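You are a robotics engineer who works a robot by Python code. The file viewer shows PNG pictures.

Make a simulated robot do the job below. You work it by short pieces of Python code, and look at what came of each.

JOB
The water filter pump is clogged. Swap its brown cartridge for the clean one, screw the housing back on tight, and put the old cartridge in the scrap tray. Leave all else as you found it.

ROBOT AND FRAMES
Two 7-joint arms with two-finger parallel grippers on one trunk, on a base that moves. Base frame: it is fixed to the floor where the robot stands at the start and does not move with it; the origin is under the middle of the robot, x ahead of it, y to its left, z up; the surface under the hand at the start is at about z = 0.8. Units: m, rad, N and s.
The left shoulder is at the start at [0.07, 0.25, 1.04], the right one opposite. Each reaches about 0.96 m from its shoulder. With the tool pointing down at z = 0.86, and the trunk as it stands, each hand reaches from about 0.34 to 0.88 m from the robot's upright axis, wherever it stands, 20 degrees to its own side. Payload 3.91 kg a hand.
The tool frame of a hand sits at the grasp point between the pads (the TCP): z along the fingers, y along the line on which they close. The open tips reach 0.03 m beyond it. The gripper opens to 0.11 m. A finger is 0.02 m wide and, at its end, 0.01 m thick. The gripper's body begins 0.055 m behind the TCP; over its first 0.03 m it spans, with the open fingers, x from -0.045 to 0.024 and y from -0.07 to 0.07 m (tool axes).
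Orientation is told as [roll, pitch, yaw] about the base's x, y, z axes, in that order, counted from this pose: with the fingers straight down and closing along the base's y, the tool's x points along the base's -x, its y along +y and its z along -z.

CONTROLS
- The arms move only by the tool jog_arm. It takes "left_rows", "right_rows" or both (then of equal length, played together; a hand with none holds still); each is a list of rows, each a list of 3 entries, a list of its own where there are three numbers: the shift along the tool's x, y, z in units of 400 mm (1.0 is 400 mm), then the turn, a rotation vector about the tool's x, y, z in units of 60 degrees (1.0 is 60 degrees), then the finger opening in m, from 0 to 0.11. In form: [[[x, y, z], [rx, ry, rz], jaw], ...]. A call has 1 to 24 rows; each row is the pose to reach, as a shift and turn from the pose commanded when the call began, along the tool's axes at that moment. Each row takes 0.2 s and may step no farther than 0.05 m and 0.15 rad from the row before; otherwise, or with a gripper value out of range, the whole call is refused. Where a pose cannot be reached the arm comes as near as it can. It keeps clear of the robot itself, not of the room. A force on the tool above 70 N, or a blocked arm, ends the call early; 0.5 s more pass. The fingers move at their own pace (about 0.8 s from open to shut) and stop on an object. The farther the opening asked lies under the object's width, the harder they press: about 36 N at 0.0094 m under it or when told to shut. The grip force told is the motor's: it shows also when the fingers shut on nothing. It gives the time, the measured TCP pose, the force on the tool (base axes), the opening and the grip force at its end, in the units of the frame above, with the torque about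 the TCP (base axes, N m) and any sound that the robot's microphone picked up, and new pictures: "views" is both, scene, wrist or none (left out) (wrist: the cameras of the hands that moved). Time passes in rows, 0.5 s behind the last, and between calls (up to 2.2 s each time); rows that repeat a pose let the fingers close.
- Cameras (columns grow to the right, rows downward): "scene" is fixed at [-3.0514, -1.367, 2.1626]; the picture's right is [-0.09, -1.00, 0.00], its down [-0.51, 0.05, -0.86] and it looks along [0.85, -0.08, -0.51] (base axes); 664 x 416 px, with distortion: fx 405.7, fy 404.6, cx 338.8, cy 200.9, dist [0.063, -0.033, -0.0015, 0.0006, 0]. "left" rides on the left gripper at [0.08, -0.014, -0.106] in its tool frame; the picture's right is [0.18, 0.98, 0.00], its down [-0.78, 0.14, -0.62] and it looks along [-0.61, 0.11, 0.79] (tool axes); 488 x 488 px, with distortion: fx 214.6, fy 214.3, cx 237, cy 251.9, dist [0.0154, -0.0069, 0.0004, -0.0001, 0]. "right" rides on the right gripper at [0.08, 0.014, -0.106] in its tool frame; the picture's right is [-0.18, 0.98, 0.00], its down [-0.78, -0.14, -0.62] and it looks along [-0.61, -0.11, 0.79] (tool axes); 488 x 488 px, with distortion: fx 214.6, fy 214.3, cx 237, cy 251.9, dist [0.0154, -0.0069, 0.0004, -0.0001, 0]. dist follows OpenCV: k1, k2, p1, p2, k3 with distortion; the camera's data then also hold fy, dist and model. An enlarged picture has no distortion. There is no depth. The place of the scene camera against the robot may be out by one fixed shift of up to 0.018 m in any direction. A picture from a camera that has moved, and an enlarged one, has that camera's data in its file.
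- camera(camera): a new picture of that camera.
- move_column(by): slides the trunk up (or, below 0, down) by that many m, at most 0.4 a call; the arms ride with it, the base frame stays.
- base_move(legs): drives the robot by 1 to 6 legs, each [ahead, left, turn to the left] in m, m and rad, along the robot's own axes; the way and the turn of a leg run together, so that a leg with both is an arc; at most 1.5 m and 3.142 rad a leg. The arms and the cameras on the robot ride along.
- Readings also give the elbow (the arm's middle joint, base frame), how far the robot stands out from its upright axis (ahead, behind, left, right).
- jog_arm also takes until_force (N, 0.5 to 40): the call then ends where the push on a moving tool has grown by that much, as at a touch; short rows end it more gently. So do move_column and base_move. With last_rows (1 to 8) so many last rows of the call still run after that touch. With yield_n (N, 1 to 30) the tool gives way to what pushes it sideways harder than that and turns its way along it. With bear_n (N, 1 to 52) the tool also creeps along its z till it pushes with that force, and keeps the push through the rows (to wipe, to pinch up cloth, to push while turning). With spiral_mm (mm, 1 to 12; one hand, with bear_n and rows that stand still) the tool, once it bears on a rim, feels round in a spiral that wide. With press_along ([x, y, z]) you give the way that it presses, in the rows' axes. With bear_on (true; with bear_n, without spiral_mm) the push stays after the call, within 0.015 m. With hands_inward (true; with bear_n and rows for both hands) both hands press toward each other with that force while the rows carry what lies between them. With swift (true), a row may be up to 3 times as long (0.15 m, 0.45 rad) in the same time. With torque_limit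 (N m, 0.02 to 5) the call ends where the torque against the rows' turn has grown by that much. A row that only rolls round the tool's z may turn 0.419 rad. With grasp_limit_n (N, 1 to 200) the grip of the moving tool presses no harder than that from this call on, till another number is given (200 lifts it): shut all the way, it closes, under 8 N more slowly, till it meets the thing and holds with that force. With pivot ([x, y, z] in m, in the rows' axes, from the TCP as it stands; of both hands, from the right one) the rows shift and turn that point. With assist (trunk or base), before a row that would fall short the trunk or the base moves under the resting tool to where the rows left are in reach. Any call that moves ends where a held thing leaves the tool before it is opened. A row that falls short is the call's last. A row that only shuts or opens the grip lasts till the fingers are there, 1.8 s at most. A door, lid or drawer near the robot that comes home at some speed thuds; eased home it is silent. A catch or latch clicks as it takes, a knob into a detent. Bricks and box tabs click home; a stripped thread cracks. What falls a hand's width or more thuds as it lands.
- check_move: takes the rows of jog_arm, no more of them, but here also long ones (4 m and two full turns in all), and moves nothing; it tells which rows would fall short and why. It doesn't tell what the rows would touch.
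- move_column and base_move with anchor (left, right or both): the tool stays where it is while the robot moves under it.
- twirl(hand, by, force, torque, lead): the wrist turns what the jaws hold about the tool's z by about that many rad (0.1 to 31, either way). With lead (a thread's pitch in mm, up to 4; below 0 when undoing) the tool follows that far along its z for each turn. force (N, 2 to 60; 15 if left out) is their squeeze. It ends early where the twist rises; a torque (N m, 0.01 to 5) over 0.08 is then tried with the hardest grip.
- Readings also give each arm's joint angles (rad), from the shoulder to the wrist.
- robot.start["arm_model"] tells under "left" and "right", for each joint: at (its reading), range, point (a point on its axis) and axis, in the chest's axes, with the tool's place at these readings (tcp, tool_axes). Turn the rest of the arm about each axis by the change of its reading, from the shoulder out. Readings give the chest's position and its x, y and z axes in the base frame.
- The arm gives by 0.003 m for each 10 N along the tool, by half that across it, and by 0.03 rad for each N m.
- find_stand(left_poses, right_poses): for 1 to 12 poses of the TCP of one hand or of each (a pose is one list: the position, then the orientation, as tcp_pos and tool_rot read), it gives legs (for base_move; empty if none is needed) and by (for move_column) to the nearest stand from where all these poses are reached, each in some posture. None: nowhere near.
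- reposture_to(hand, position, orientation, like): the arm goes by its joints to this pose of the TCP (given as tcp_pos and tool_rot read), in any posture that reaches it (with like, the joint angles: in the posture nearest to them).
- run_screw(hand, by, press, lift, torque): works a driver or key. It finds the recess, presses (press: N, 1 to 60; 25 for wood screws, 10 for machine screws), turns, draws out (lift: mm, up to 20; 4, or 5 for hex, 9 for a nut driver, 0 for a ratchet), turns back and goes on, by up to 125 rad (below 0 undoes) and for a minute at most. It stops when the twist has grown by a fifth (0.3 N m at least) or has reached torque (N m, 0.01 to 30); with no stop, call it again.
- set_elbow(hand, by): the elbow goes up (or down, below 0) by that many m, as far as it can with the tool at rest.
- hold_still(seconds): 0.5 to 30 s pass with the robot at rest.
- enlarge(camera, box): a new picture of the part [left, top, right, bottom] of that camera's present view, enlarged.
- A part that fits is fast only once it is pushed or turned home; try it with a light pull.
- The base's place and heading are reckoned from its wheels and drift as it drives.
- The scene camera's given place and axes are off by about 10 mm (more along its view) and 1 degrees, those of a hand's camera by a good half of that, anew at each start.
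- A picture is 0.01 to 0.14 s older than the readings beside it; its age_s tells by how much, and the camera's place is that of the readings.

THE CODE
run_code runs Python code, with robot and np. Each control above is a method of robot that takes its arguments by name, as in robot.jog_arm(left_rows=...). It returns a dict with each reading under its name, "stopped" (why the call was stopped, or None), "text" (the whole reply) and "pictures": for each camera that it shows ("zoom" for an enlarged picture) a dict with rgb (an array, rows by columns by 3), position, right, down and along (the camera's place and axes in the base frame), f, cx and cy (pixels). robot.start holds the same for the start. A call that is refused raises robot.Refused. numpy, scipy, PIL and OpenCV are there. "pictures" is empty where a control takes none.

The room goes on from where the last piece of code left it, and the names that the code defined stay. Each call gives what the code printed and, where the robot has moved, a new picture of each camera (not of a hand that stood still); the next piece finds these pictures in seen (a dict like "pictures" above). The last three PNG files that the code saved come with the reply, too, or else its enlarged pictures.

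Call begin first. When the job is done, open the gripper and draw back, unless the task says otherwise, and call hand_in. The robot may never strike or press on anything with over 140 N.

Request:
begin()

```text
The code runs in /workdir/runs/start0.
time_s: 0.0
left_tcp_pos: [0.5467, 0.0952, 1.0072]
left_tool_rot: [0.003, 0.002, -0.001]
left_contact_force: [-0.3, 0.1, 0.1]
left_torque: [-0.01, 0.0, -0.02]
left_opening: 0.11
left_gripper_force: 0.1
left_joint angles: [1.567, 0.473, -1.141, 1.759, -1.491, 1.991, -1.84]
left_elbow: [0.4348, 0.4165, 1.0483]
right_tcp_pos: [0.4178, -0.4, 1.0719]
right_tool_rot: [0.0, 0.002, -0.003]
right_contact_force: [-0.3, 0.4, 0.5]
right_torque: [0.0, -0.01, -0.02]
right_opening: 0.1102
right_gripper_force: 0.0
right_joint angles: [2.053, 1.309, -1.461, 2.046, -1.169, 2.012, -2.307]
right_elbow: [0.1738, -0.6337, 1.1008]
trunk travel left (down, up): [-0.475, 0.465]
robot x, y, heading: [-0.0003, -0.0016, -0.003]
stands out: [0.596, 0.29, 0.494, 0.707]
chest position: [0.0039, -0.0018, 1.039]
chest axes: [[1.0, 0.0, -0.0035], [0.0, 1.0, 0.0011], [0.0035, -0.0011, 1.0]]
at 0 s; pictures: scene, right, left
```

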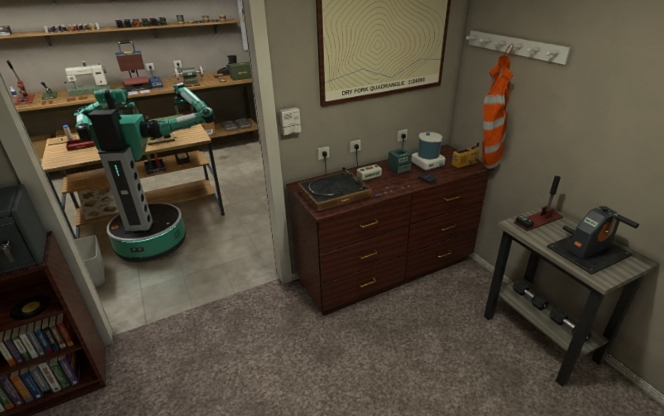

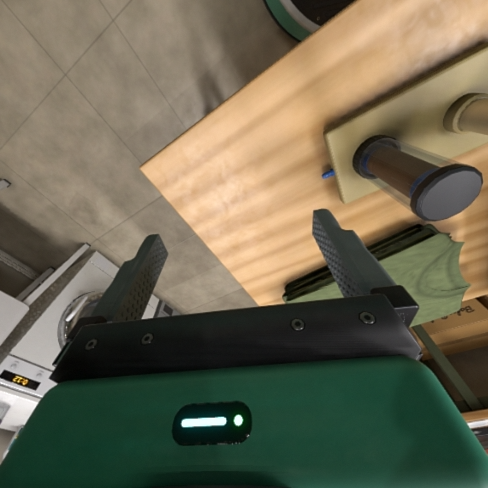

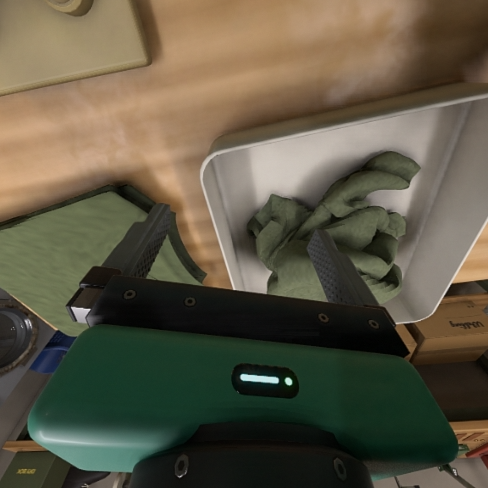

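```python
print(robot.start.keys())
print(robot.start['arm_model'])
for k,v in robot.start['pictures'].items():
    print(k,{a:(b if a!='rgb' else b.shape) for a,b in v.items()})
r=robot.enlarge(camera='scene',box=[30,70,230,200])
print(r['text'])
```

```text
dict_keys(['stopped', 'text', 'time_s', 'left_tcp_pos', 'left_tool_rot', 'left_contact_force', 'left_torque', 'left_opening', 'left_gripper_force', 'left_joint angles', 'left_elbow', 'right_tcp_pos', 'right_tool_rot', 'right_contact_force', 'right_torque', 'right_opening', 'right_gripper_force', 'right_joint angles', 'right_elbow', 'trunk travel left (down, up)', 'robot x, y, heading', 'stands out', 'chest position', 'chest axes', 'pictures', 'arm_model'])
{'left': {'at': [1.56818, 0.47246, -1.14145, 1.75842, -1.49103, 1.99072, -1.83958], 'range': [[-1.15192, 2.96706], [-0.40143, 2.56563], [-2.56563, 2.56563], [0.03491, 2.51327], [-2.86234, 2.86234], [-2.00713, 2.00713], [-3.00197, 3.00197]], 'point': [[0.0664, 0.1756, 0.0004], [0.0664, 0.2512, 0.0003], [0.1733, 0.3058, 0.0003], [0.4308, 0.417, 0.0087], [0.4783, 0.3188, 0.0588], [0.5387, 0.0974, 0.162], [0.539, 0.0973, 0.107]], 'axis': [[0.0, -1.0, 0.0011], [-0.0008, 0.0011, 1.0], [-0.8904, -0.4551, -0.0002], [0.1902, -0.3716, -0.9087], [-0.2401, 0.8799, -0.4101], [0.9641, 0.2656, 0.0054], [-0.0059, 0.0012, 1.0]], 'slides': [False, False, False, False, False, False, False], 'tcp': [0.5398, 0.0972, -0.028], 'tool_axes': [[-1.0, -0.0001, -0.0059], [-0.0001, 1.0, -0.0012], [0.0059, -0.0012, -1.0]]}, 'right': {'at': [2.05286, 1.3097, -1.46032, 2.04483, -1.17007, 2.01202, -2.30802], 'range': [[-1.15192, 2.96706], [-0.40143, 2.56563], [-2.56563, 2.56563], [0.03491, 2.51327], [-2.86234, 2.86234], [-2.00713, 2.00713], [-3.00197, 3.00197]], 'point': [[0.0664, -0.1732, 0.0008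], [0.0664, -0.2488, 0.0008], [0.0938, -0.3648, 0.0154], [0.1737, -0.6301, 0.0604], [0.2567, -0.5656, 0.1184], [0.4091, -0.3971, 0.2265], [0.4094, -0.3972, 0.1715]], 'axis': [[0.0, -1.0, 0.0011], [0.4667, -0.001, -0.8844], [0.2283, -0.966, 0.1216], [-0.558, -0.0275, 0.8294], [0.6056, 0.6698, 0.4296], [-0.7401, 0.6725, -0.0053], [0.0058, -0.0015, -1.0]], 'slides': [False, False, False, False, False, False, False], 'tcp': [0.4102, -0.3974, 0.0365], 'tool_axes': [[-1.0, 0.0004, -0.0058], [0.0004, 1.0, -0.0015], [0.0058, -0.0015, -1.0]]}}
scene {'position': array([-3.0514, -1.367 ,  2.1626]), 'right': array([-0.0948, -0.9955,  0.    ]), 'down': array([-0.5126,  0.0488, -0.8572]), 'along': array([ 0.8534, -0.0813, -0.5149]), 'f': 405.7, 'cx': 338.8, 'cy': 200.9, 'fy': 404.6, 'dist': array([ 0.063 , -0.033 , -0.0015,  0.0006,  0.    ]), 'model': 'radial', 'age_s': 0.099, 'rgb': (416, 664, 3)}
right {'position': array([ 0.3382, -0.3849,  1.1784]), 'right': array([ 1.793e-01,  9.838e-01, -2.000e-04]), 'down': array([ 0.7755, -0.1412,  0.6153]), 'along': array([ 0.6053, -0.1105, -0.7883]), 'f': 214.6, 'cx': 237.0, 'cy': 251.9, 'fy': 214.3, 'dist': array([ 0.0154, -0.0069,  0.0004, -0.0001,  0.    ]), 'model': 'radial', 'age_s': 0.027, 'rgb': (488, 488, 3)}
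left {'position': array([0.4666, 0.0794, 1.1148]), 'right': array([-1.781e-01,  9.840e-01,  4.000e-04]), 'down': array([0.7761, 0.1402, 0.6147]), 'along': array([ 0.6049,  0.1099, -0.7887]), 'f': 214.6, 'cx': 237.0, 'cy': 251.9, 'fy': 214.3, 'dist': array([ 0.0154, -0.0069,  0.0004, -0.0001,  0.    ]), 'model': 'radial', 'age_s': 0.044, 'rgb': (488, 488, 3)}
3.21 times; it has an f, cx and cy of its own
at 0 s; pictures: 002_zoom.png
```

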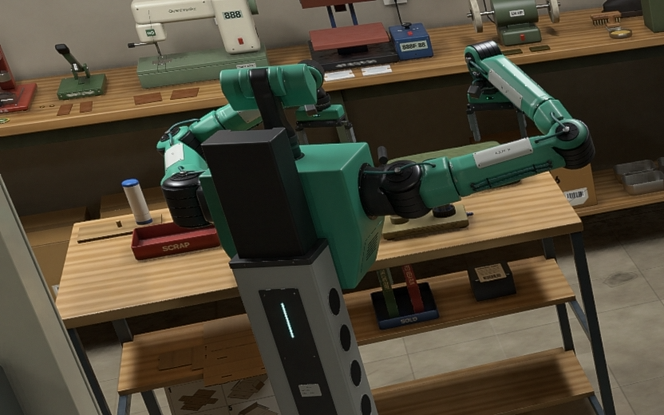

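```python
import numpy as np, cv2
from scipy.spatial.transform import Rotation as Rot
from PIL import Image
R0=np.diag([-1.,1,-1])
def rpy2R(r): return Rot.from_euler('xyz',r).as_matrix()@R0
def R2rpy(R): return Rot.from_matrix(R@R0.T).as_euler('xyz')
def save(name,pic):
    Image.fromarray(pic['rgb'] if isinstance(pic,dict) else pic).save(name)
def ray(pic,u,v):
    K=np.array([[pic['f'],0,pic['cx']],[0,pic.get('fy',pic['f']),pic['cy']],[0,0,1]])
    d=pic.get('dist',None)
    if d is None: d=np.zeros(5)
    p=cv2.undistortPoints(np.array([[[u,v]]],float),K,np.array(d,float))[0,0]
    w=p[0]*np.array(pic['right'])+p[1]*np.array(pic['down'])+np.array(pic['along'])
    return np.array(pic['position']),w/np.linalg.norm(w)
def onz(pic,u,v,z):
    o,d=ray(pic,u,v); return o+d*(z-o[2])/d[2]
def proj(pic,P):
    P=np.atleast_2d(P)-np.array(pic['position'])
    c=np.stack([P@pic['right'],P@pic['down'],P@pic['along']],1)
    K=np.array([[pic['f'],0,pic['cx']],[0,pic.get('fy',pic['f']),pic['cy']],[0,0,1]])
    d=pic.get('dist',None)
    if d is None: d=np.zeros(5)
    return cv2.projectPoints(c,np.zeros(3),np.zeros(3),K,np.array(d,float))[0][:,0]
def tri(*obs):
    A=np.zeros((3,3));b=np.zeros(3);rs=[]
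    for pic,u,v in obs:
        o,d=ray(pic,u,v);M=np.eye(3)-np.outer(d,d);A+=M;b+=M@o;rs.append((o,M))
    P=np.linalg.solve(A,b)
    return P,[round(float(np.linalg.norm(M@(P-o))),4) for o,M in rs]
S0=robot.start['pictures']
for i,(c,b) in enumerate([('scene',[45,110,125,160]),('scene',[120,110,200,160]),('right',[300,60,488,248])]):
    r=robot.enlarge(camera=c,box=b); save(f'z{i}.png',r['pictures']['zoom'])
print(onz(S0['right'],141,167,0.8),onz(S0['right'],375,160,0.81),onz(S0['left'],150,62,0.81))
print(onz(S0['scene'],68,141,0.8),onz(S0['scene'],82,146,0.8))
```

```text
[ 0.41873821 -0.56581715  0.8       ] [ 0.47465141 -0.18208523  0.81      ] [ 0.4651775  -0.01440386  0.81      ]
[0.39465713 0.59250733 0.8       ] [0.27641831 0.43389272 0.8       ]
at 0 s; pictures: z0.png, z1.png, z2.png
```

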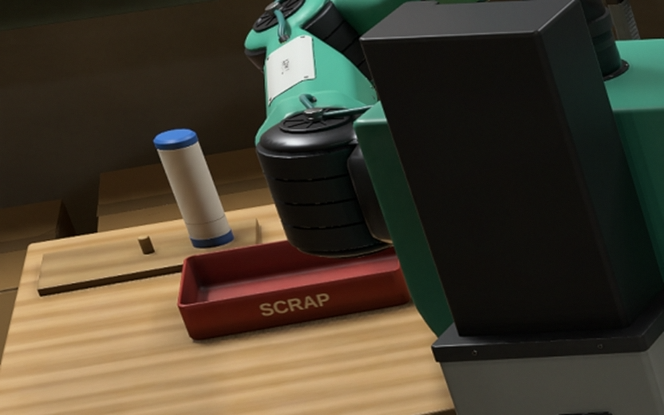

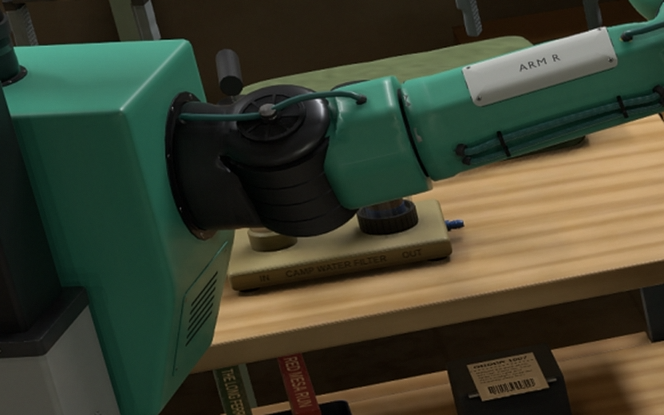

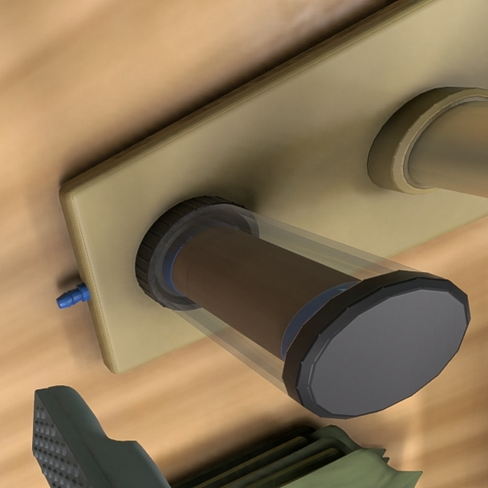

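```python
ST={}
def upd(r):
    for k,v in r.items():
        if k not in('pictures','text'): ST[k]=v
    return r
upd(robot.start)
def pose(h): return np.array(ST[h+'_tcp_pos'],float), rpy2R(ST[h+'_tool_rot'])
JAW={'left':0.11,'right':0.11}
def brief(r,h=None):
    for hh in ([h] if h else ['left','right']):
        print(hh,'pos',ST[hh+'_tcp_pos'],'rot',ST[hh+'_tool_rot'],'F',ST[hh+'_contact_force'],'T',ST[hh+'_torque'],'open',ST[hh+'_opening'],'gf',ST[hh+'_gripper_force'],'elb',ST[hh+'_elbow'],'q',ST[hh+'_joint angles'])
    if r is not None and r.get('stopped'): print('STOPPED:',r['stopped'])
def mkrows(h,p,R,jaw,step=0.04,astep=0.12,p0=None,Rc=None):
    if p0 is None: p0,Rc=pose(h)
    dp=Rc.T@(np.array(p)-p0); rv=Rot.from_matrix(Rc.T@R).as_rotvec()
    n=max(1,int(np.ceil(max(np.linalg.norm(dp)/step,np.linalg.norm(rv)/astep))))
    return [[list(dp*(i/n)/0.4),list(rv*(i/n)/(np.pi/3)),jaw] for i in range(1,n+1)]
def check(h,p,R):
    p0,Rc=pose(h)
    rows=mkrows(h,p,R,JAW[h],step=0.08,astep=0.3)
    r=robot.check_move(**{h+'_rows':rows[:24]}); print(r['text'])
    return r
def move(h,p=None,R=None,jaw=None,step=0.04,astep=0.12,views='none',quiet=False,**kw):
    p0,Rc=pose(h)
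    if p is None: p=p0
    if R is None: R=Rc
    if np.shape(R)==(3,): R=rpy2R(R)
    if jaw is not None: JAW[h]=jaw
    for it in range(10):
        rows=mkrows(h,p,R,JAW[h],step,astep)
        last=len(rows)<=24
        r=upd(robot.jog_arm(**{h+'_rows':rows[:24]},views=views if last else 'none',**kw))
        if last or r['stopped']: break
    if not quiet: brief(r,h)
    e=np.linalg.norm(pose(h)[0]-p); ea=np.linalg.norm(Rot.from_matrix(pose(h)[1].T@R).as_rotvec())
    if e>0.004 or ea>0.03: print('  OFF by',round(e,4),round(ea,3), r['text'][:300] if r['stopped'] else '')
    return r
def cam(c):
    r=robot.camera(camera=c); return r['pictures'][c]
def zoom(c,box,name=None):
    p=robot.enlarge(camera=c,box=[int(x) for x in box])['pictures']['zoom']
    if name: save(name,p)
    return p
r=upd(robot.move_column(by=0.2)); print(r['text'])
```

```text
time_s: 3.1
left_tcp_pos: [0.5489, 0.0938, 1.2073]
left_tool_rot: [0.003, 0.004, -0.001]
left_contact_force: [0.5, -0.3, 0.2]
left_torque: [-0.02, 0.01, 0.0]
left_opening: 0.11
left_gripper_force: 0.0
left_joint angles: [1.567, 0.471, -1.141, 1.758, -1.491, 1.993, -1.84]
left_elbow: [0.434, 0.416, 1.2468]
right_tcp_pos: [0.4185, -0.4015, 1.2718]
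right_tool_rot: [0.002, 0.002, -0.003]
right_contact_force: [-0.4, 0.0, 0.1]
right_torque: [-0.02, 0.0, 0.02]
right_opening: 0.1102
right_gripper_force: 0.0
right_joint angles: [2.053, 1.311, -1.459, 2.044, -1.168, 2.014, -2.309]
right_elbow: [0.1762, -0.6291, 1.2989]
trunk travel left (down, up): [-0.675, 0.265]
robot x, y, heading: [-0.0003, -0.0016, -0.003]
stands out: [0.597, 0.29, 0.493, 0.708]
chest position: [0.005, -0.0013, 1.2397]
chest axes: [[1.0, 0.0, -0.0037], [0.0, 1.0, 0.0012], [0.0037, -0.0012, 1.0]]
at 3 s; pictures: scene, right, left
```

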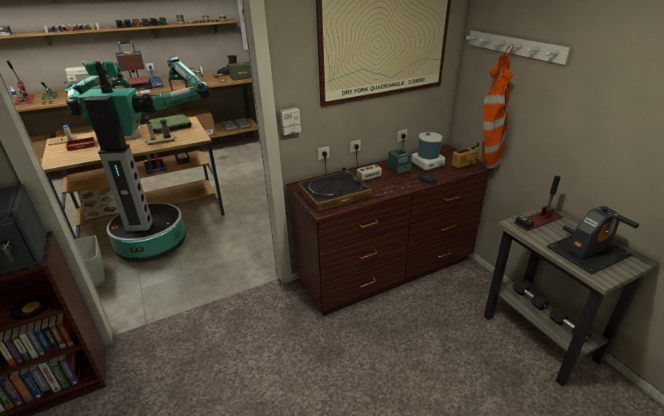

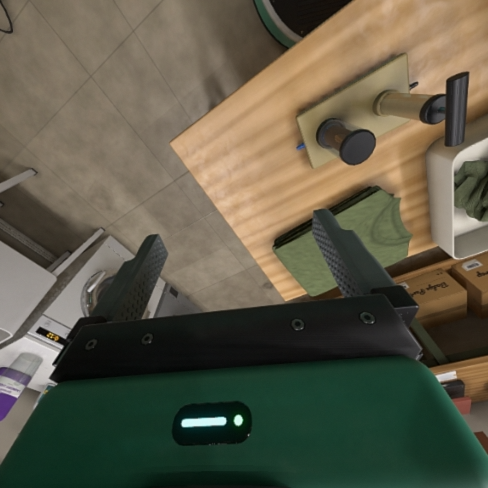

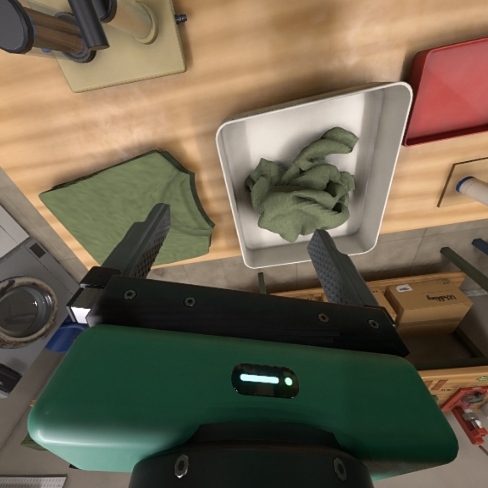

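```python
S1=dict(seen)
print('bench corner',tri((S0['right'],141,167),(S1['right'],171,143)))
print('housing top',tri((S0['right'],447,193),(S1['right'],358,147)))
print('housing top L',tri((S0['right'],447,193),(S1['right'],358,147),(S1['left'],10,35)))
print('base corner',tri((S0['right'],325,133),(S1['right'],297,117)))
print('base corner2',tri((S0['left'],149,62),(S1['left'],184,69)))
print('handle end far',tri((S1['right'],454,144),(S1['left'],97,45)))
for n,(u,v) in dict(tray1=(416,55),tray2=(404,146),cart=(464,185),board1=(454,165),board2=(438,205)).items(): print(n,onz(S1['left'],u,v,0.81))
zoom('right',[280,30,488,238],'z0.png');zoom('scene',[120,100,200,160],'z1.png');zoom('left',[0,0,200,200],'z2.png')
```

```text
bench corner (array([ 0.41734508, -0.55859257,  0.81378509]), [0.0017, 0.0017])
housing top (array([ 0.46039421, -0.19520681,  0.97281041]), [0.0002, 0.0002])
housing top L (array([ 0.46702053, -0.18705487,  0.96060654]), [0.0024, 0.0033, 0.0028])
base corner (array([ 0.42217279, -0.26033135,  0.79822086]), [0.0005, 0.0005])
base corner2 (array([ 0.46457101, -0.01656425,  0.8065325 ]), [0.0008, 0.0008])
handle end far (array([ 0.46718911, -0.06689831,  1.01014711]), [0.0047, 0.0047])
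tray1 [0.37328694 0.37732451 0.81      ]
tray2 [0.50694863 0.44991165 0.81      ]
cart [0.55810376 0.64536006 0.81      ]
board1 [0.52220837 0.58583345 0.81      ]
board2 [0.61463917 0.62266708 0.81      ]
at 3 s; pictures: z0.png, z1.png, z2.png
```

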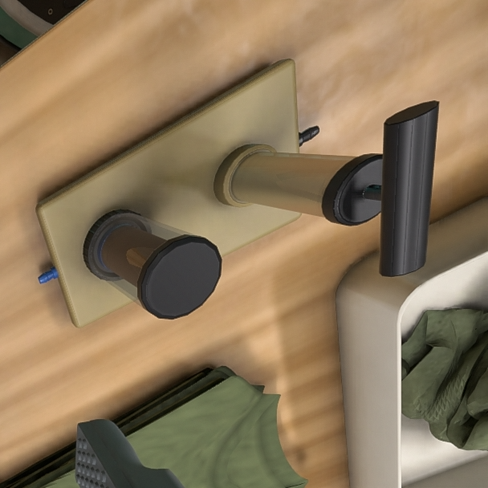

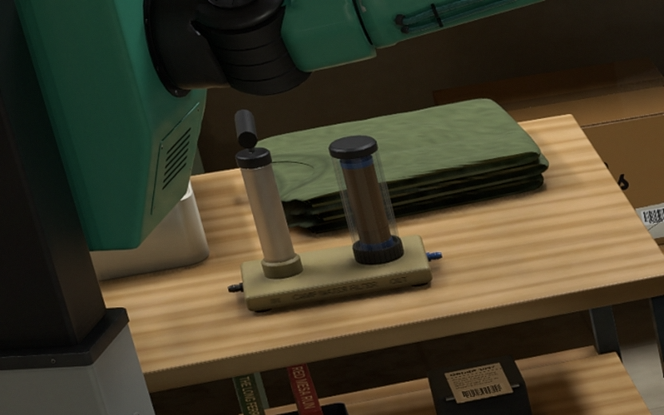

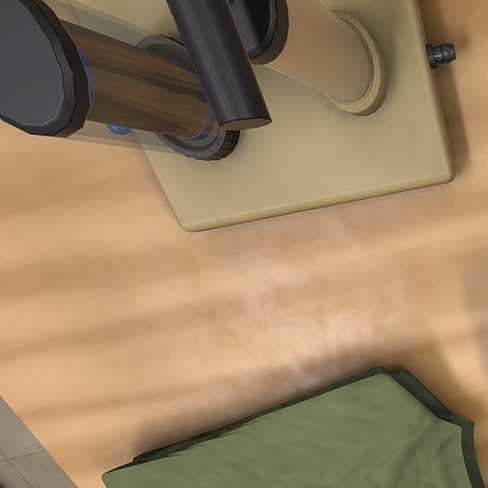

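```python
move('left',[0.50,0.35,1.2],[0,0,0.0])
move('right',[0.46,-0.19,1.14],[0,0,0.3])
A1=cam('right'); save('a1.png',A1)
```

```text
left pos [0.4942, 0.3524, 1.199] rot [-0.003, -0.001, -0.001] F [0.6, -0.1, 0.0] T [-0.01, -0.01, -0.02] open 0.11 gf 0.1 elb [0.2424, 0.6063, 1.2785] q [1.785, 1.155, -1.405, 1.97, -1.342, 1.864, -2.285]
  OFF by 0.0064 0.003 
right pos [0.457, -0.1892, 1.1396] rot [0.004, -0.001, 0.302] F [-0.5, -0.1, 1.0] T [0.0, 0.01, 0.0] open 0.1102 gf 0.0 elb [0.3372, -0.5404, 1.304] q [1.806, 0.866, -1.576, 2.164, -1.349, 1.627, -2.136]
at 8 s; pictures: scene, right, left, a1.png
```

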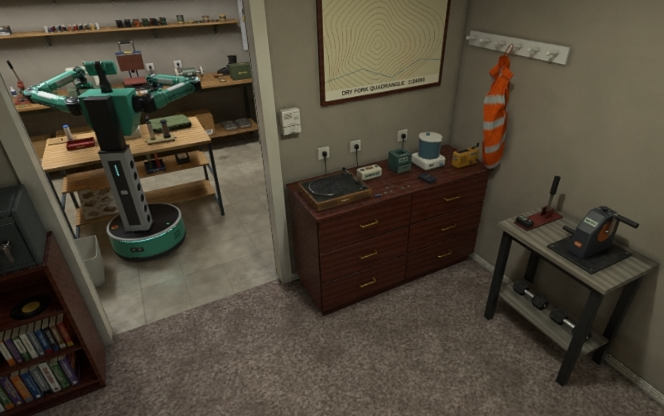

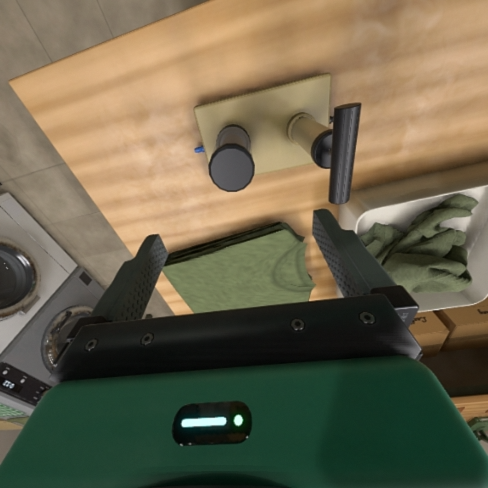

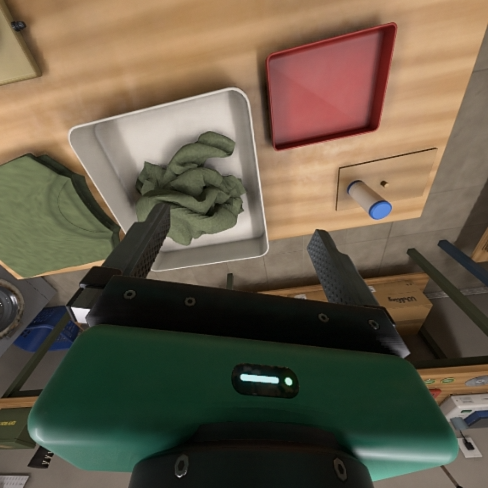

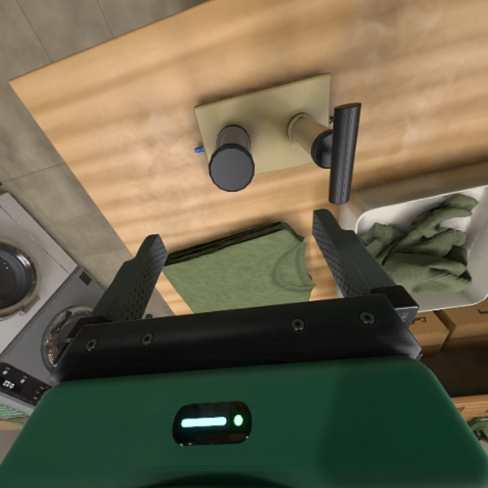

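```python
L1=cam('left')
ZL1=zoom('left',[320,120,450,250],'z0.png')
ZR1=zoom('right',[180,90,290,200],'z1.png')
ZS=zoom('scene',[50,115,100,155],'z2.png')
print(tri((S1['left'],464,185),(L1,354,189)))
print(onz(L1,380,210,0.93))
```

```text
(array([0.55801121, 0.6483214 , 0.80701008]), [0.0006, 0.0006])
[0.55122875 0.64138286 0.93      ]
at 8 s; pictures: z0.png, z1.png, z2.png
```

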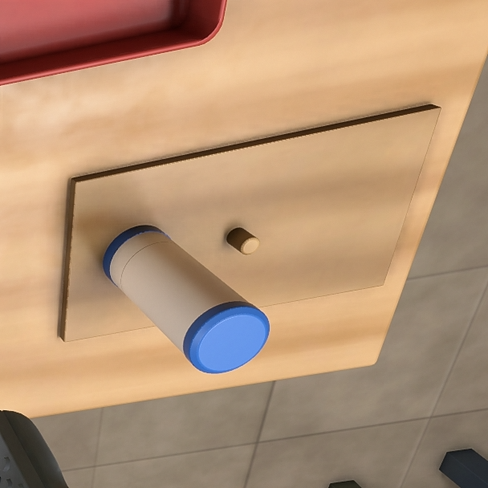

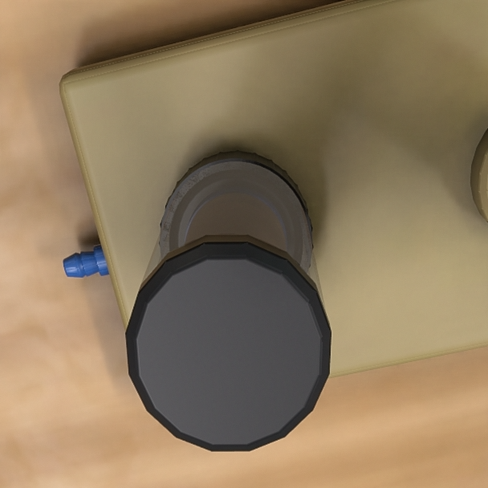

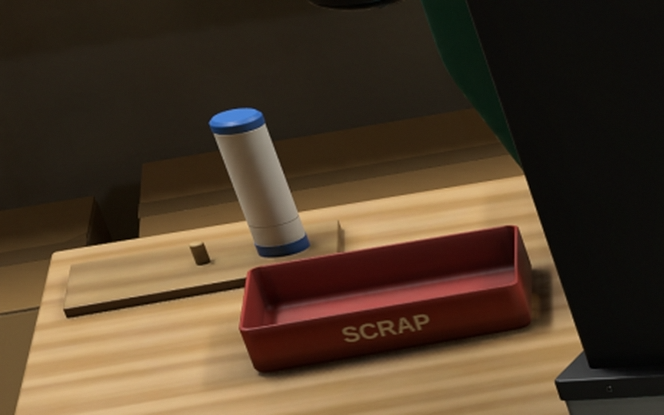

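```python
def goto(h,p=None,R=None,n=2,tol=0.0012,**kw):
    p0,Rc=pose(h)
    if p is None: p=p0
    if R is None: R=Rc
    if np.shape(R)==(3,): R=rpy2R(R)
    kw.setdefault('quiet',True)
    r=move(h,p,R,**kw)
    for i in range(n):
        if r['stopped']: break
        if np.linalg.norm(pose(h)[0]-p)<tol and np.linalg.norm(Rot.from_matrix(pose(h)[1].T@R).as_rotvec())<0.008: break
        r=move(h,p,R,**kw)
    brief(r,h)
    return r
VR=[]
def view(h,store,box=None,P=None,half=60):
    r=upd(robot.hold_still(seconds=0.5))
    f=cam(h); z=None
    if P is not None:
        u,v=proj(f,P)[0]; u=np.clip(u,half,488-half); v=np.clip(v,half,488-half)
        z=zoom(h,[u-half,v-half,u+half,v+half])
    store.append(dict(full=f,zoom=z,pose=pose(h)))
H=np.array([0.463,-0.19,0.965])
for yaw,z in [(0.3,1.09),(-0.5,1.09),(-1.3,1.09),(1.1,1.09),(1.9,1.09)]:
    goto('right',[0.463,-0.19,z],[0,0,yaw])
    view('right',VR,P=H,half=50)
save('m.png',np.hstack([v['zoom']['rgb'] for v in VR[:3]]));save('m2.png',np.hstack([v['zoom']['rgb'] for v in VR[3:]]))
```

```text
right pos [0.4618, -0.1919, 1.0909] rot [0.003, 0.0, 0.301] F [-1.0, -0.3, -0.3] T [0.0, -0.01, -0.04] open 0.1102 gf 0.1 elb [0.3391, -0.5457, 1.2874] q [1.742, 0.873, -1.649, 2.176, -1.452, 1.548, -2.143]
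right pos [0.4639, -0.1901, 1.0887] rot [-0.003, -0.004, -0.492] F [0.0, 0.1, -0.3] T [0.0, -0.01, 0.0] open 0.1102 gf 0.0 elb [0.3426, -0.5428, 1.2869] q [1.735, 0.864, -1.649, 2.171, -1.463, 1.552, -1.346]
right pos [0.4616, -0.1895, 1.0887] rot [0.001, -0.001, -1.3] F [0.4, -0.4, 0.5] T [0.0, 0.0, 0.03] open 0.1102 gf 0.0 elb [0.3431, -0.5398, 1.2948] q [1.759, 0.862, -1.684, 2.175, -1.456, 1.527, -0.539]
right pos [0.4633, -0.1901, 1.0893] rot [0.003, 0.0, 1.098] F [-0.4, -0.3, -0.9] T [0.01, 0.0, 0.0] open 0.1102 gf 0.0 elb [0.3389, -0.5468, 1.2763] q [1.712, 0.867, -1.614, 2.169, -1.459, 1.573, -2.941]
  OFF by 0.0013 0.722 
  OFF by 0.0004 0.722 
  OFF by 0.0007 0.722 
right pos [0.4632, -0.1904, 1.0895] rot [0.003, 0.004, 1.178] F [-0.3, 0.3, -0.2] T [0.01, 0.01, 0.04] open 0.1102 gf 0.0 elb [0.3514, -0.5283, 1.1687] q [1.321, 0.817, -1.138, 2.171, -1.573, 1.873, -3.002]
at 26 s; pictures: scene, right, m.png, m2.png
```

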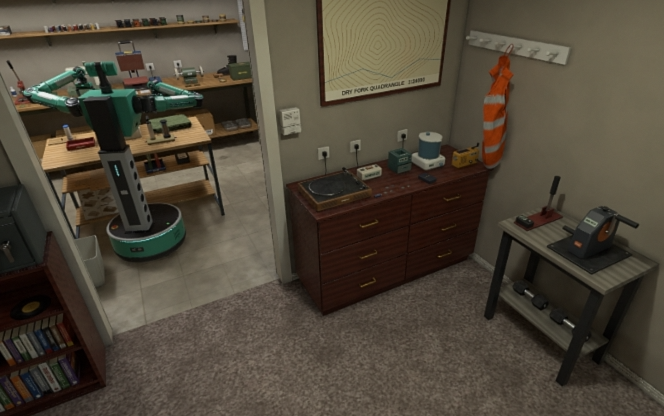

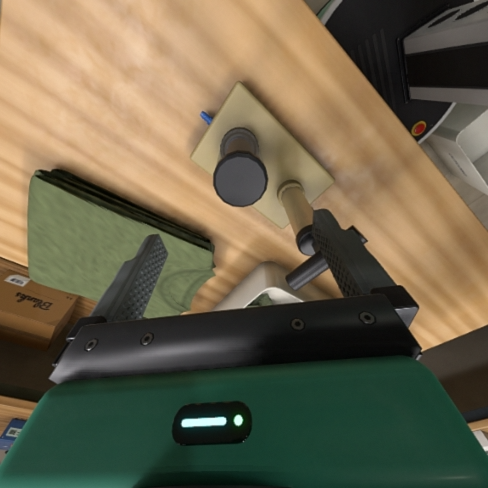

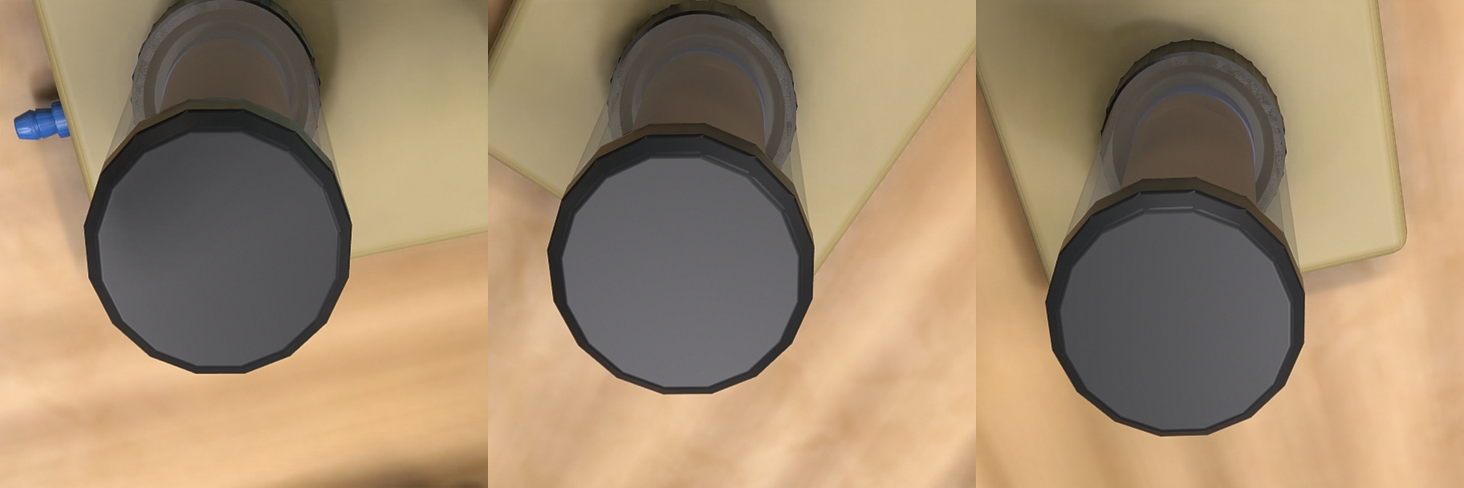

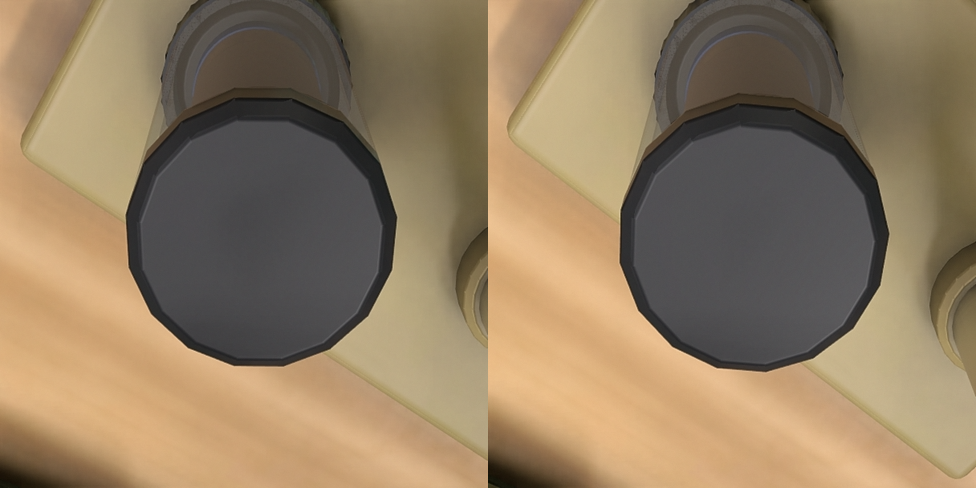

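```python
for p,rot in [([0.463,-0.19,1.10],[0,0,-0.9]),([0.463,-0.19,1.10],[0,0,-2.1]),([0.463,-0.19,1.10],[0,0,-2.9]),([0.463,-0.19,1.10],[0,0,-3.7]),([0.48,-0.21,1.2],[0,0,-2.0]),([0.50,-0.30,1.12],[0,0,-1.3]),([0.46,-0.30,1.08],[0,0,1.0-1.2]),([0.42,-0.30,1.05],[0,0,1.1]),([0.38,-0.23,1.08],[0,0,0.4])]:
    goto('right',p,rot)
    view('right',VR,P=H,half=50)
def sheet(ims,n=3,s=1):
    ims=[cv2.resize(i,None,fx=s,fy=s,interpolation=cv2.INTER_AREA) if s!=1 else i for i in ims]
    while len(ims)%n: ims.append(np.zeros_like(ims[0]))
    return np.vstack([np.hstack(ims[i:i+n]) for i in range(0,len(ims),n)])
save('m.png',sheet([v['full']['rgb'] for v in VR[5:]]))
```

```text
right pos [0.4644, -0.1887, 1.101] rot [-0.005, 0.001, -0.898] F [-0.8, 0.7, 1.0] T [-0.01, -0.01, 0.0] open 0.1102 gf 0.1 elb [0.3529, -0.5356, 1.2104] q [1.45, 0.838, -1.283, 2.162, -1.524, 1.782, -0.925]
right pos [0.4615, -0.1923, 1.1001] rot [-0.006, 0.002, -2.1] F [-1.1, 0.0, -0.1] T [-0.01, 0.03, 0.0] open 0.1102 gf 0.0 elb [0.3474, -0.5387, 1.2156] q [1.461, 0.852, -1.292, 2.169, -1.518, 1.768, 0.271]
right pos [0.4617, -0.1898, 1.0984] rot [-0.002, -0.007, -2.901] F [-0.4, -1.0, 0.9] T [-0.01, 0.03, -0.01] open 0.1102 gf 0.0 elb [0.3491, -0.536, 1.2169] q [1.463, 0.848, -1.306, 2.171, -1.522, 1.763, 1.077]
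right pos [0.4632, -0.1883, 1.1007] rot [0.001, -0.001, 2.586] F [1.0, 0.0, 0.8] T [0.01, -0.01, 0.0] open 0.1102 gf 0.0 elb [0.349, -0.5341, 1.2196] q [1.464, 0.841, -1.302, 2.168, -1.529, 1.768, 1.876]
right pos [0.4792, -0.2114, 1.1995] rot [0.0, -0.009, -1.993] F [0.2, -1.0, -0.8] T [-0.01, 0.01, -0.01] open 0.1102 gf 0.1 elb [0.3368, -0.5433, 1.3031] q [1.777, 0.867, -1.401, 2.054, -1.299, 1.801, 0.08]
right pos [0.5024, -0.3006, 1.1201] rot [-0.007, -0.005, -1.301] F [-0.2, 0.5, 0.2] T [0.0, 0.03, 0.0] open 0.1102 gf 0.0 elb [0.2777, -0.5923, 1.2548] q [1.595, 1.072, -1.408, 2.042, -1.478, 1.737, -0.86]
right pos [0.4604, -0.3005, 1.0791] rot [0.004, 0.004, -0.201] F [0.5, -0.7, -0.6] T [0.0, -0.02, -0.03] open 0.1102 gf 0.2 elb [0.2515, -0.6113, 1.2332] q [1.536, 1.152, -1.436, 2.182, -1.52, 1.658, -1.909]
  OFF by 0.0028 0.136 
  OFF by 0.0038 0.127 
  OFF by 0.004 0.127 
right pos [0.4207, -0.2967, 1.0521] rot [-0.006, 0.009, 0.973] F [0.6, 0.3, 0.5] T [0.0, 0.02, -0.01] open 0.1102 gf 0.0 elb [0.2312, -0.6134, 1.2506] q [1.618, 1.204, -1.616, 2.307, -1.569, 1.566, -3.011]
right pos [0.3813, -0.2299, 1.0816] rot [0.002, 0.006, 0.408] F [0.3, 0.0, 0.1] T [0.02, 0.01, -0.01] open 0.1102 gf 0.1 elb [0.2787, -0.5886, 1.2676] q [1.712, 1.056, -1.606, 2.419, -1.457, 1.578, -2.187]
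at 63 s; pictures: scene, right, m.png
```

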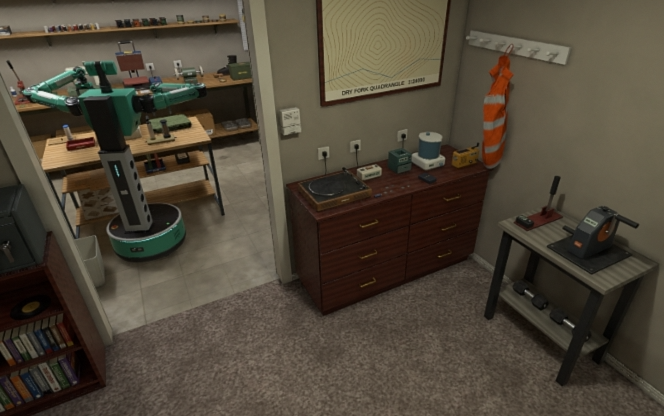

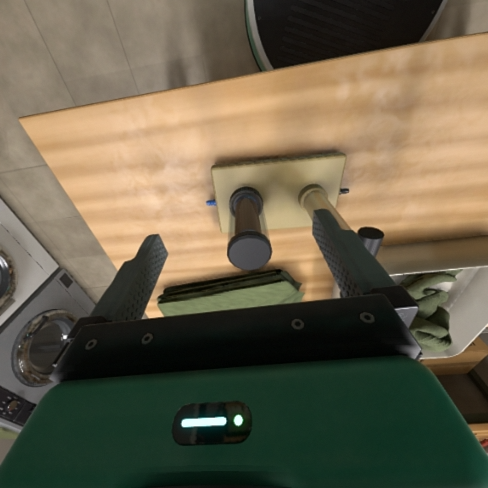

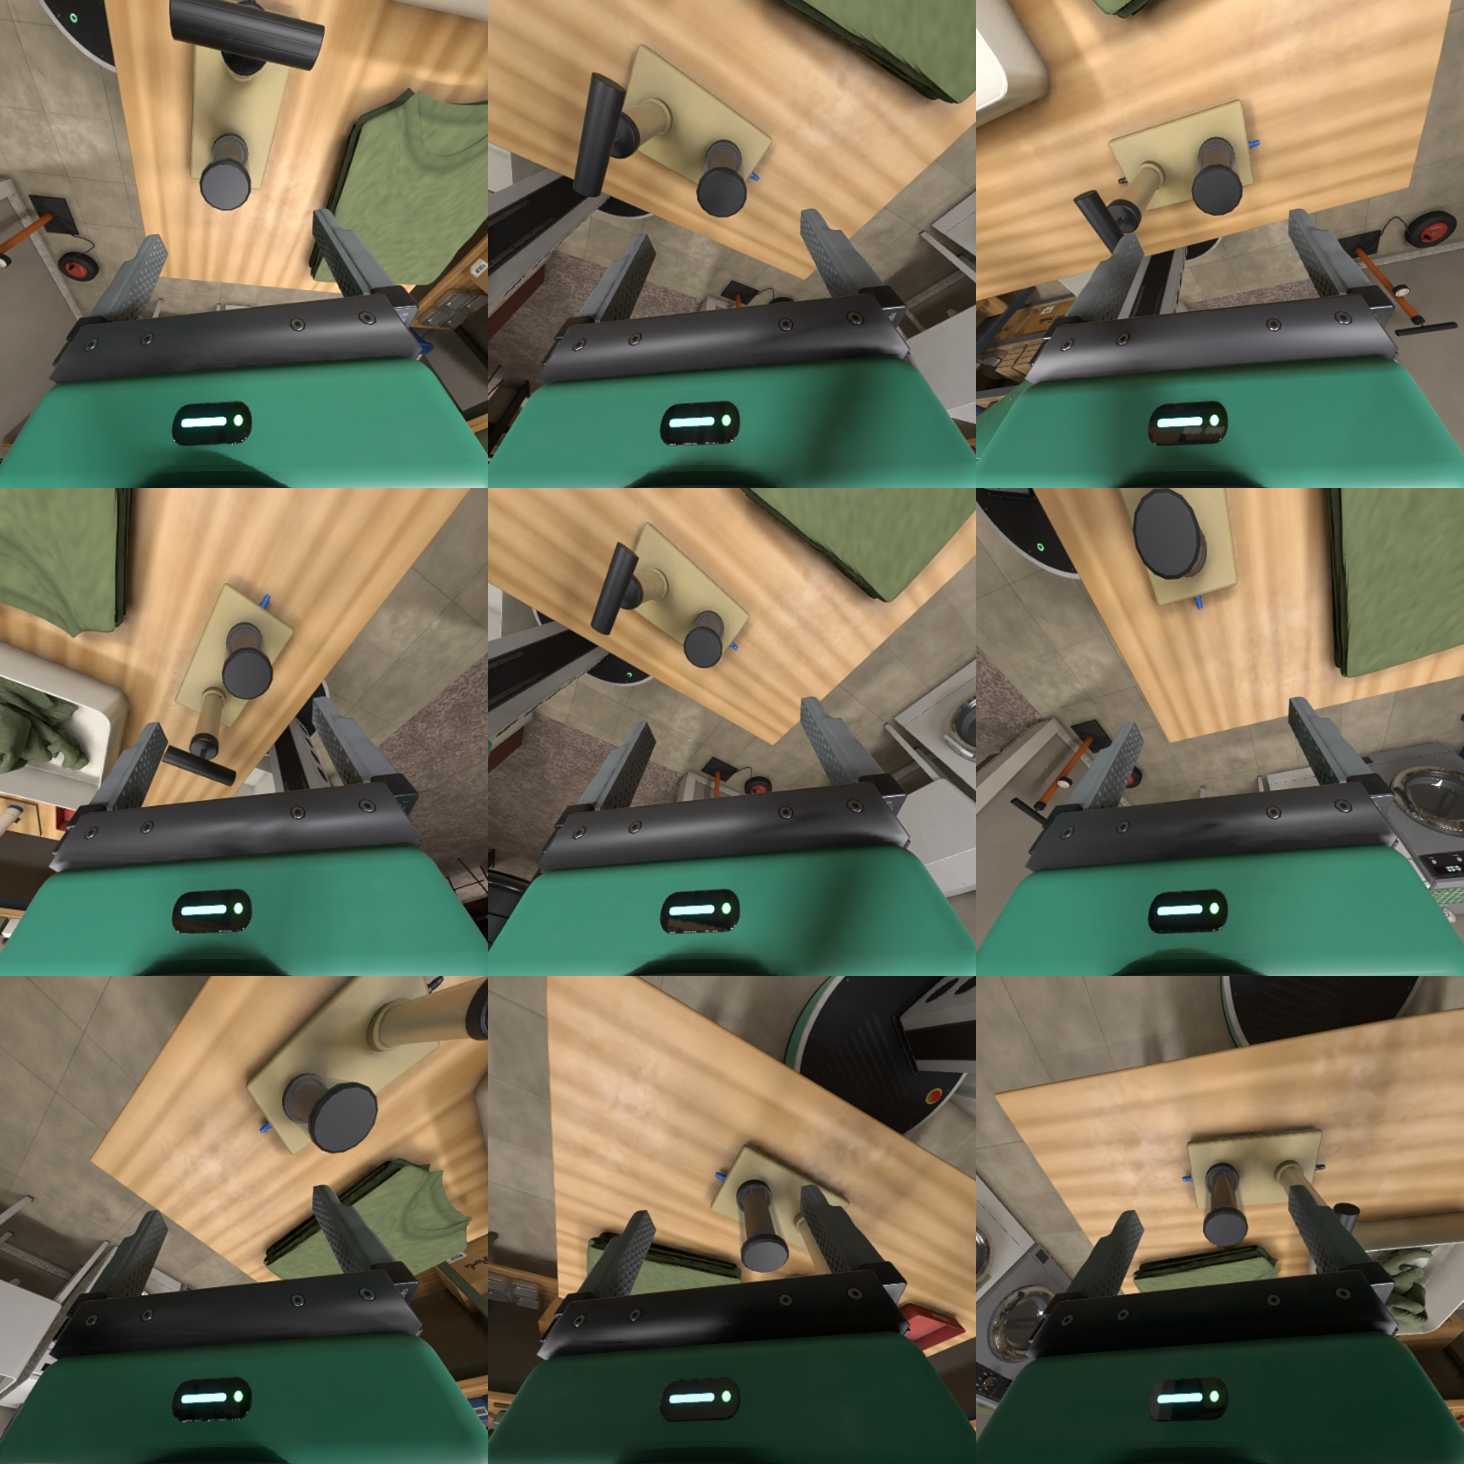

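```python
save('m.png',sheet([v['zoom']['rgb'] for v in VR],n=5,s=0.6))
for v in VR:
    p,R=v['pose']; f=v['full']
    print(np.round(R.T@(f['position']-p),4), np.round(R.T@f['along'],4), np.round(R.T@f['right'],4), np.round(f['position']-v['zoom']['position'],4))
```

```text
[ 0.0792  0.0147 -0.1051] [-0.6071 -0.1131  0.7866] [-0.1807  0.9834  0.0019] [0. 0. 0.]
[ 0.0797  0.0154 -0.105 ] [-0.6052 -0.1123  0.7882] [-0.1802  0.9836  0.0017] [0. 0. 0.]
[ 0.0785  0.0165 -0.1058] [-0.6051 -0.1115  0.7884] [-0.1792  0.9838  0.0016] [0. 0. 0.]
[ 0.08    0.0134 -0.1055] [-0.604  -0.109   0.7896] [-1.785e-01  9.839e-01 -6.000e-04] [0. 0. 0.]
[ 0.0803  0.0142 -0.1043] [-0.607  -0.1082  0.7873] [-0.1777  0.9842 -0.0019] [0. 0. 0.]
[ 0.0798  0.0148 -0.1035] [-0.6045 -0.1097  0.789 ] [-1.796e-01  9.837e-01 -8.000e-04] [0. 0. 0.]
[ 0.0799  0.0146 -0.104 ] [-0.604  -0.11    0.7894] [-1.782e-01  9.840e-01  8.000e-04] [0. 0. 0.]
[ 0.0805  0.015  -0.106 ] [-0.606  -0.1102  0.7878] [-1.792e-01  9.838e-01 -1.000e-04] [0. 0. 0.]
[ 0.08    0.0148 -0.1053] [-0.6048 -0.1081  0.789 ] [-0.176   0.9845  0.    ] [0. 0. 0.]
[ 0.0807  0.0163 -0.1048] [-0.6059 -0.1109  0.7878] [-0.1801  0.9837  0.    ] [0. 0. 0.]
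[ 0.0795  0.0156 -0.105 ] [-0.6063 -0.1113  0.7874] [-1.795e-01  9.838e-01  8.000e-04] [0. 0. 0.]
[ 0.0803  0.0134 -0.1054] [-0.6055 -0.108   0.7886] [-0.1774  0.9842 -0.0015] [0. 0. 0.]
[ 0.0803  0.0119 -0.1061] [-0.6069 -0.1104  0.787 ] [-0.1779  0.984   0.0011] [0. 0. 0.]
[ 0.0807  0.0139 -0.1051] [-0.6075 -0.1097  0.7868] [-1.785e-01  9.839e-01 -6.000e-04] [0. 0. 0.]
at 63 s; pictures: m.png
```

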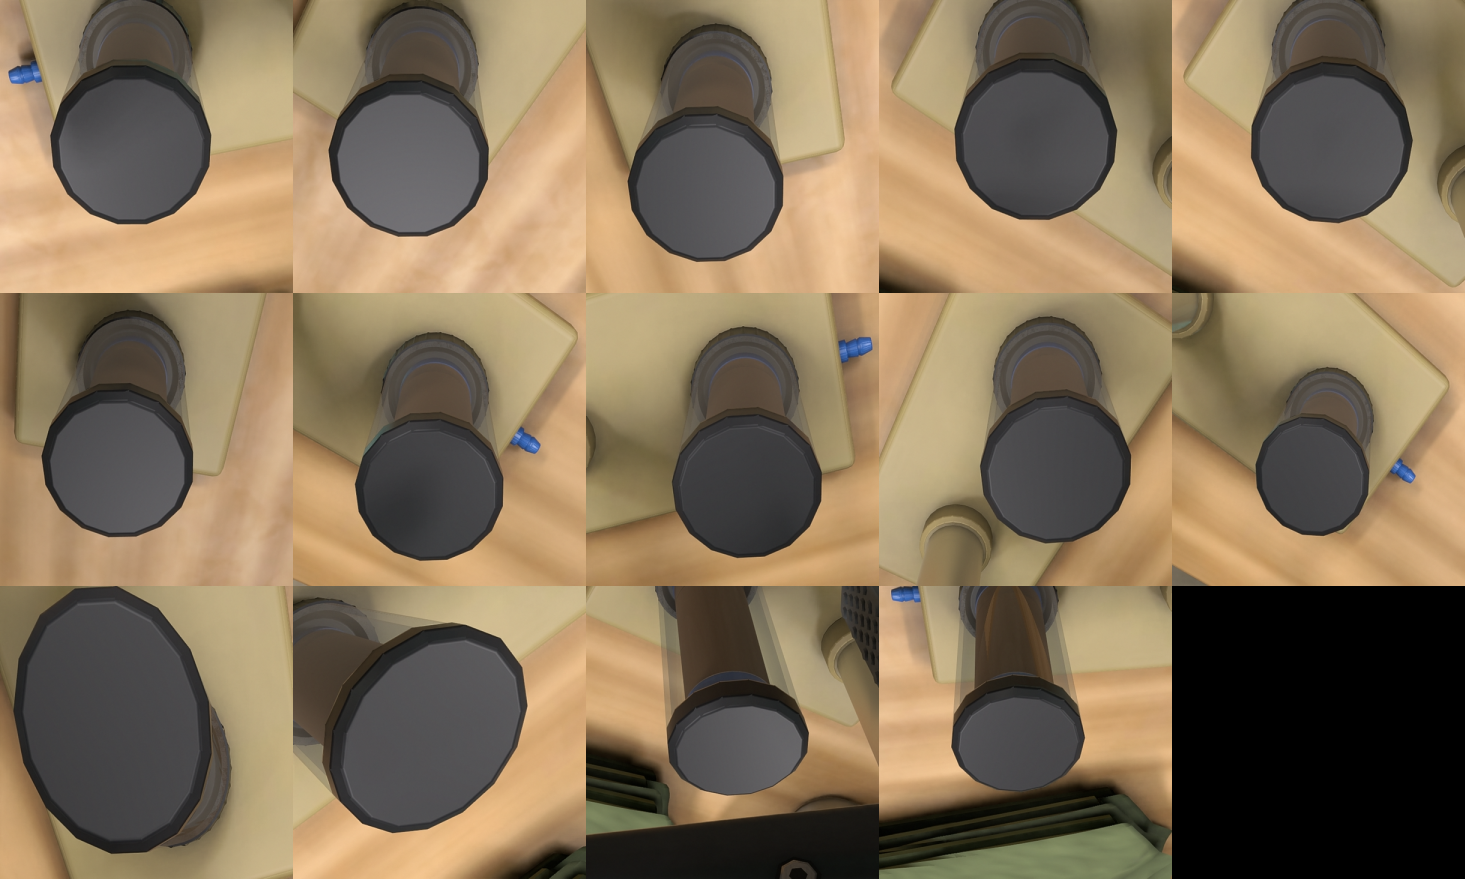

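```python
from scipy.optimize import least_squares
from scipy import ndimage as ndi
def cap_pts(img,c):
    im=cv2.GaussianBlur(img,(0,0),1.0).astype(float)
    m=((im[...,0]-im[...,2])<6)&(im.mean(2)<135)
    m=ndi.binary_opening(m,iterations=2)
    lab,n=ndi.label(m); m=lab==lab[int(c[1]),int(c[0])]
    m=ndi.binary_fill_holes(m)
    cs,_=cv2.findContours(m.astype(np.uint8),cv2.RETR_EXTERNAL,cv2.CHAIN_APPROX_NONE)
    return max(cs,key=len)[:,0].astype(float)
ims=[]
for v in VR:
    z=v['zoom']; c=(244,280) if v is not VR[10] else (200,220)
    pts=cap_pts(z['rgb'],c); v['cap']=pts
    im=z['rgb'].copy()
    for p in pts: im[int(p[1]),int(p[0])]=(255,0,0)
    ims.append(im)
save('m.png',sheet(ims,n=5,s=0.6))
print({k:(b if k!='rgb' else 0) for k,b in VR[0]['zoom'].items()})
```

```text
{'position': array([ 0.3822, -0.2015,  1.1962]), 'right': array([-1.190e-01,  9.928e-01,  7.000e-04]), 'down': array([0.7826, 0.0934, 0.6155]), 'along': array([ 0.6111,  0.0738, -0.7881]), 'f': 1048.6, 'cx': 238.9, 'cy': 599.4, 'age_s': 0.03, 'rgb': 0}
at 63 s; pictures: m.png
```

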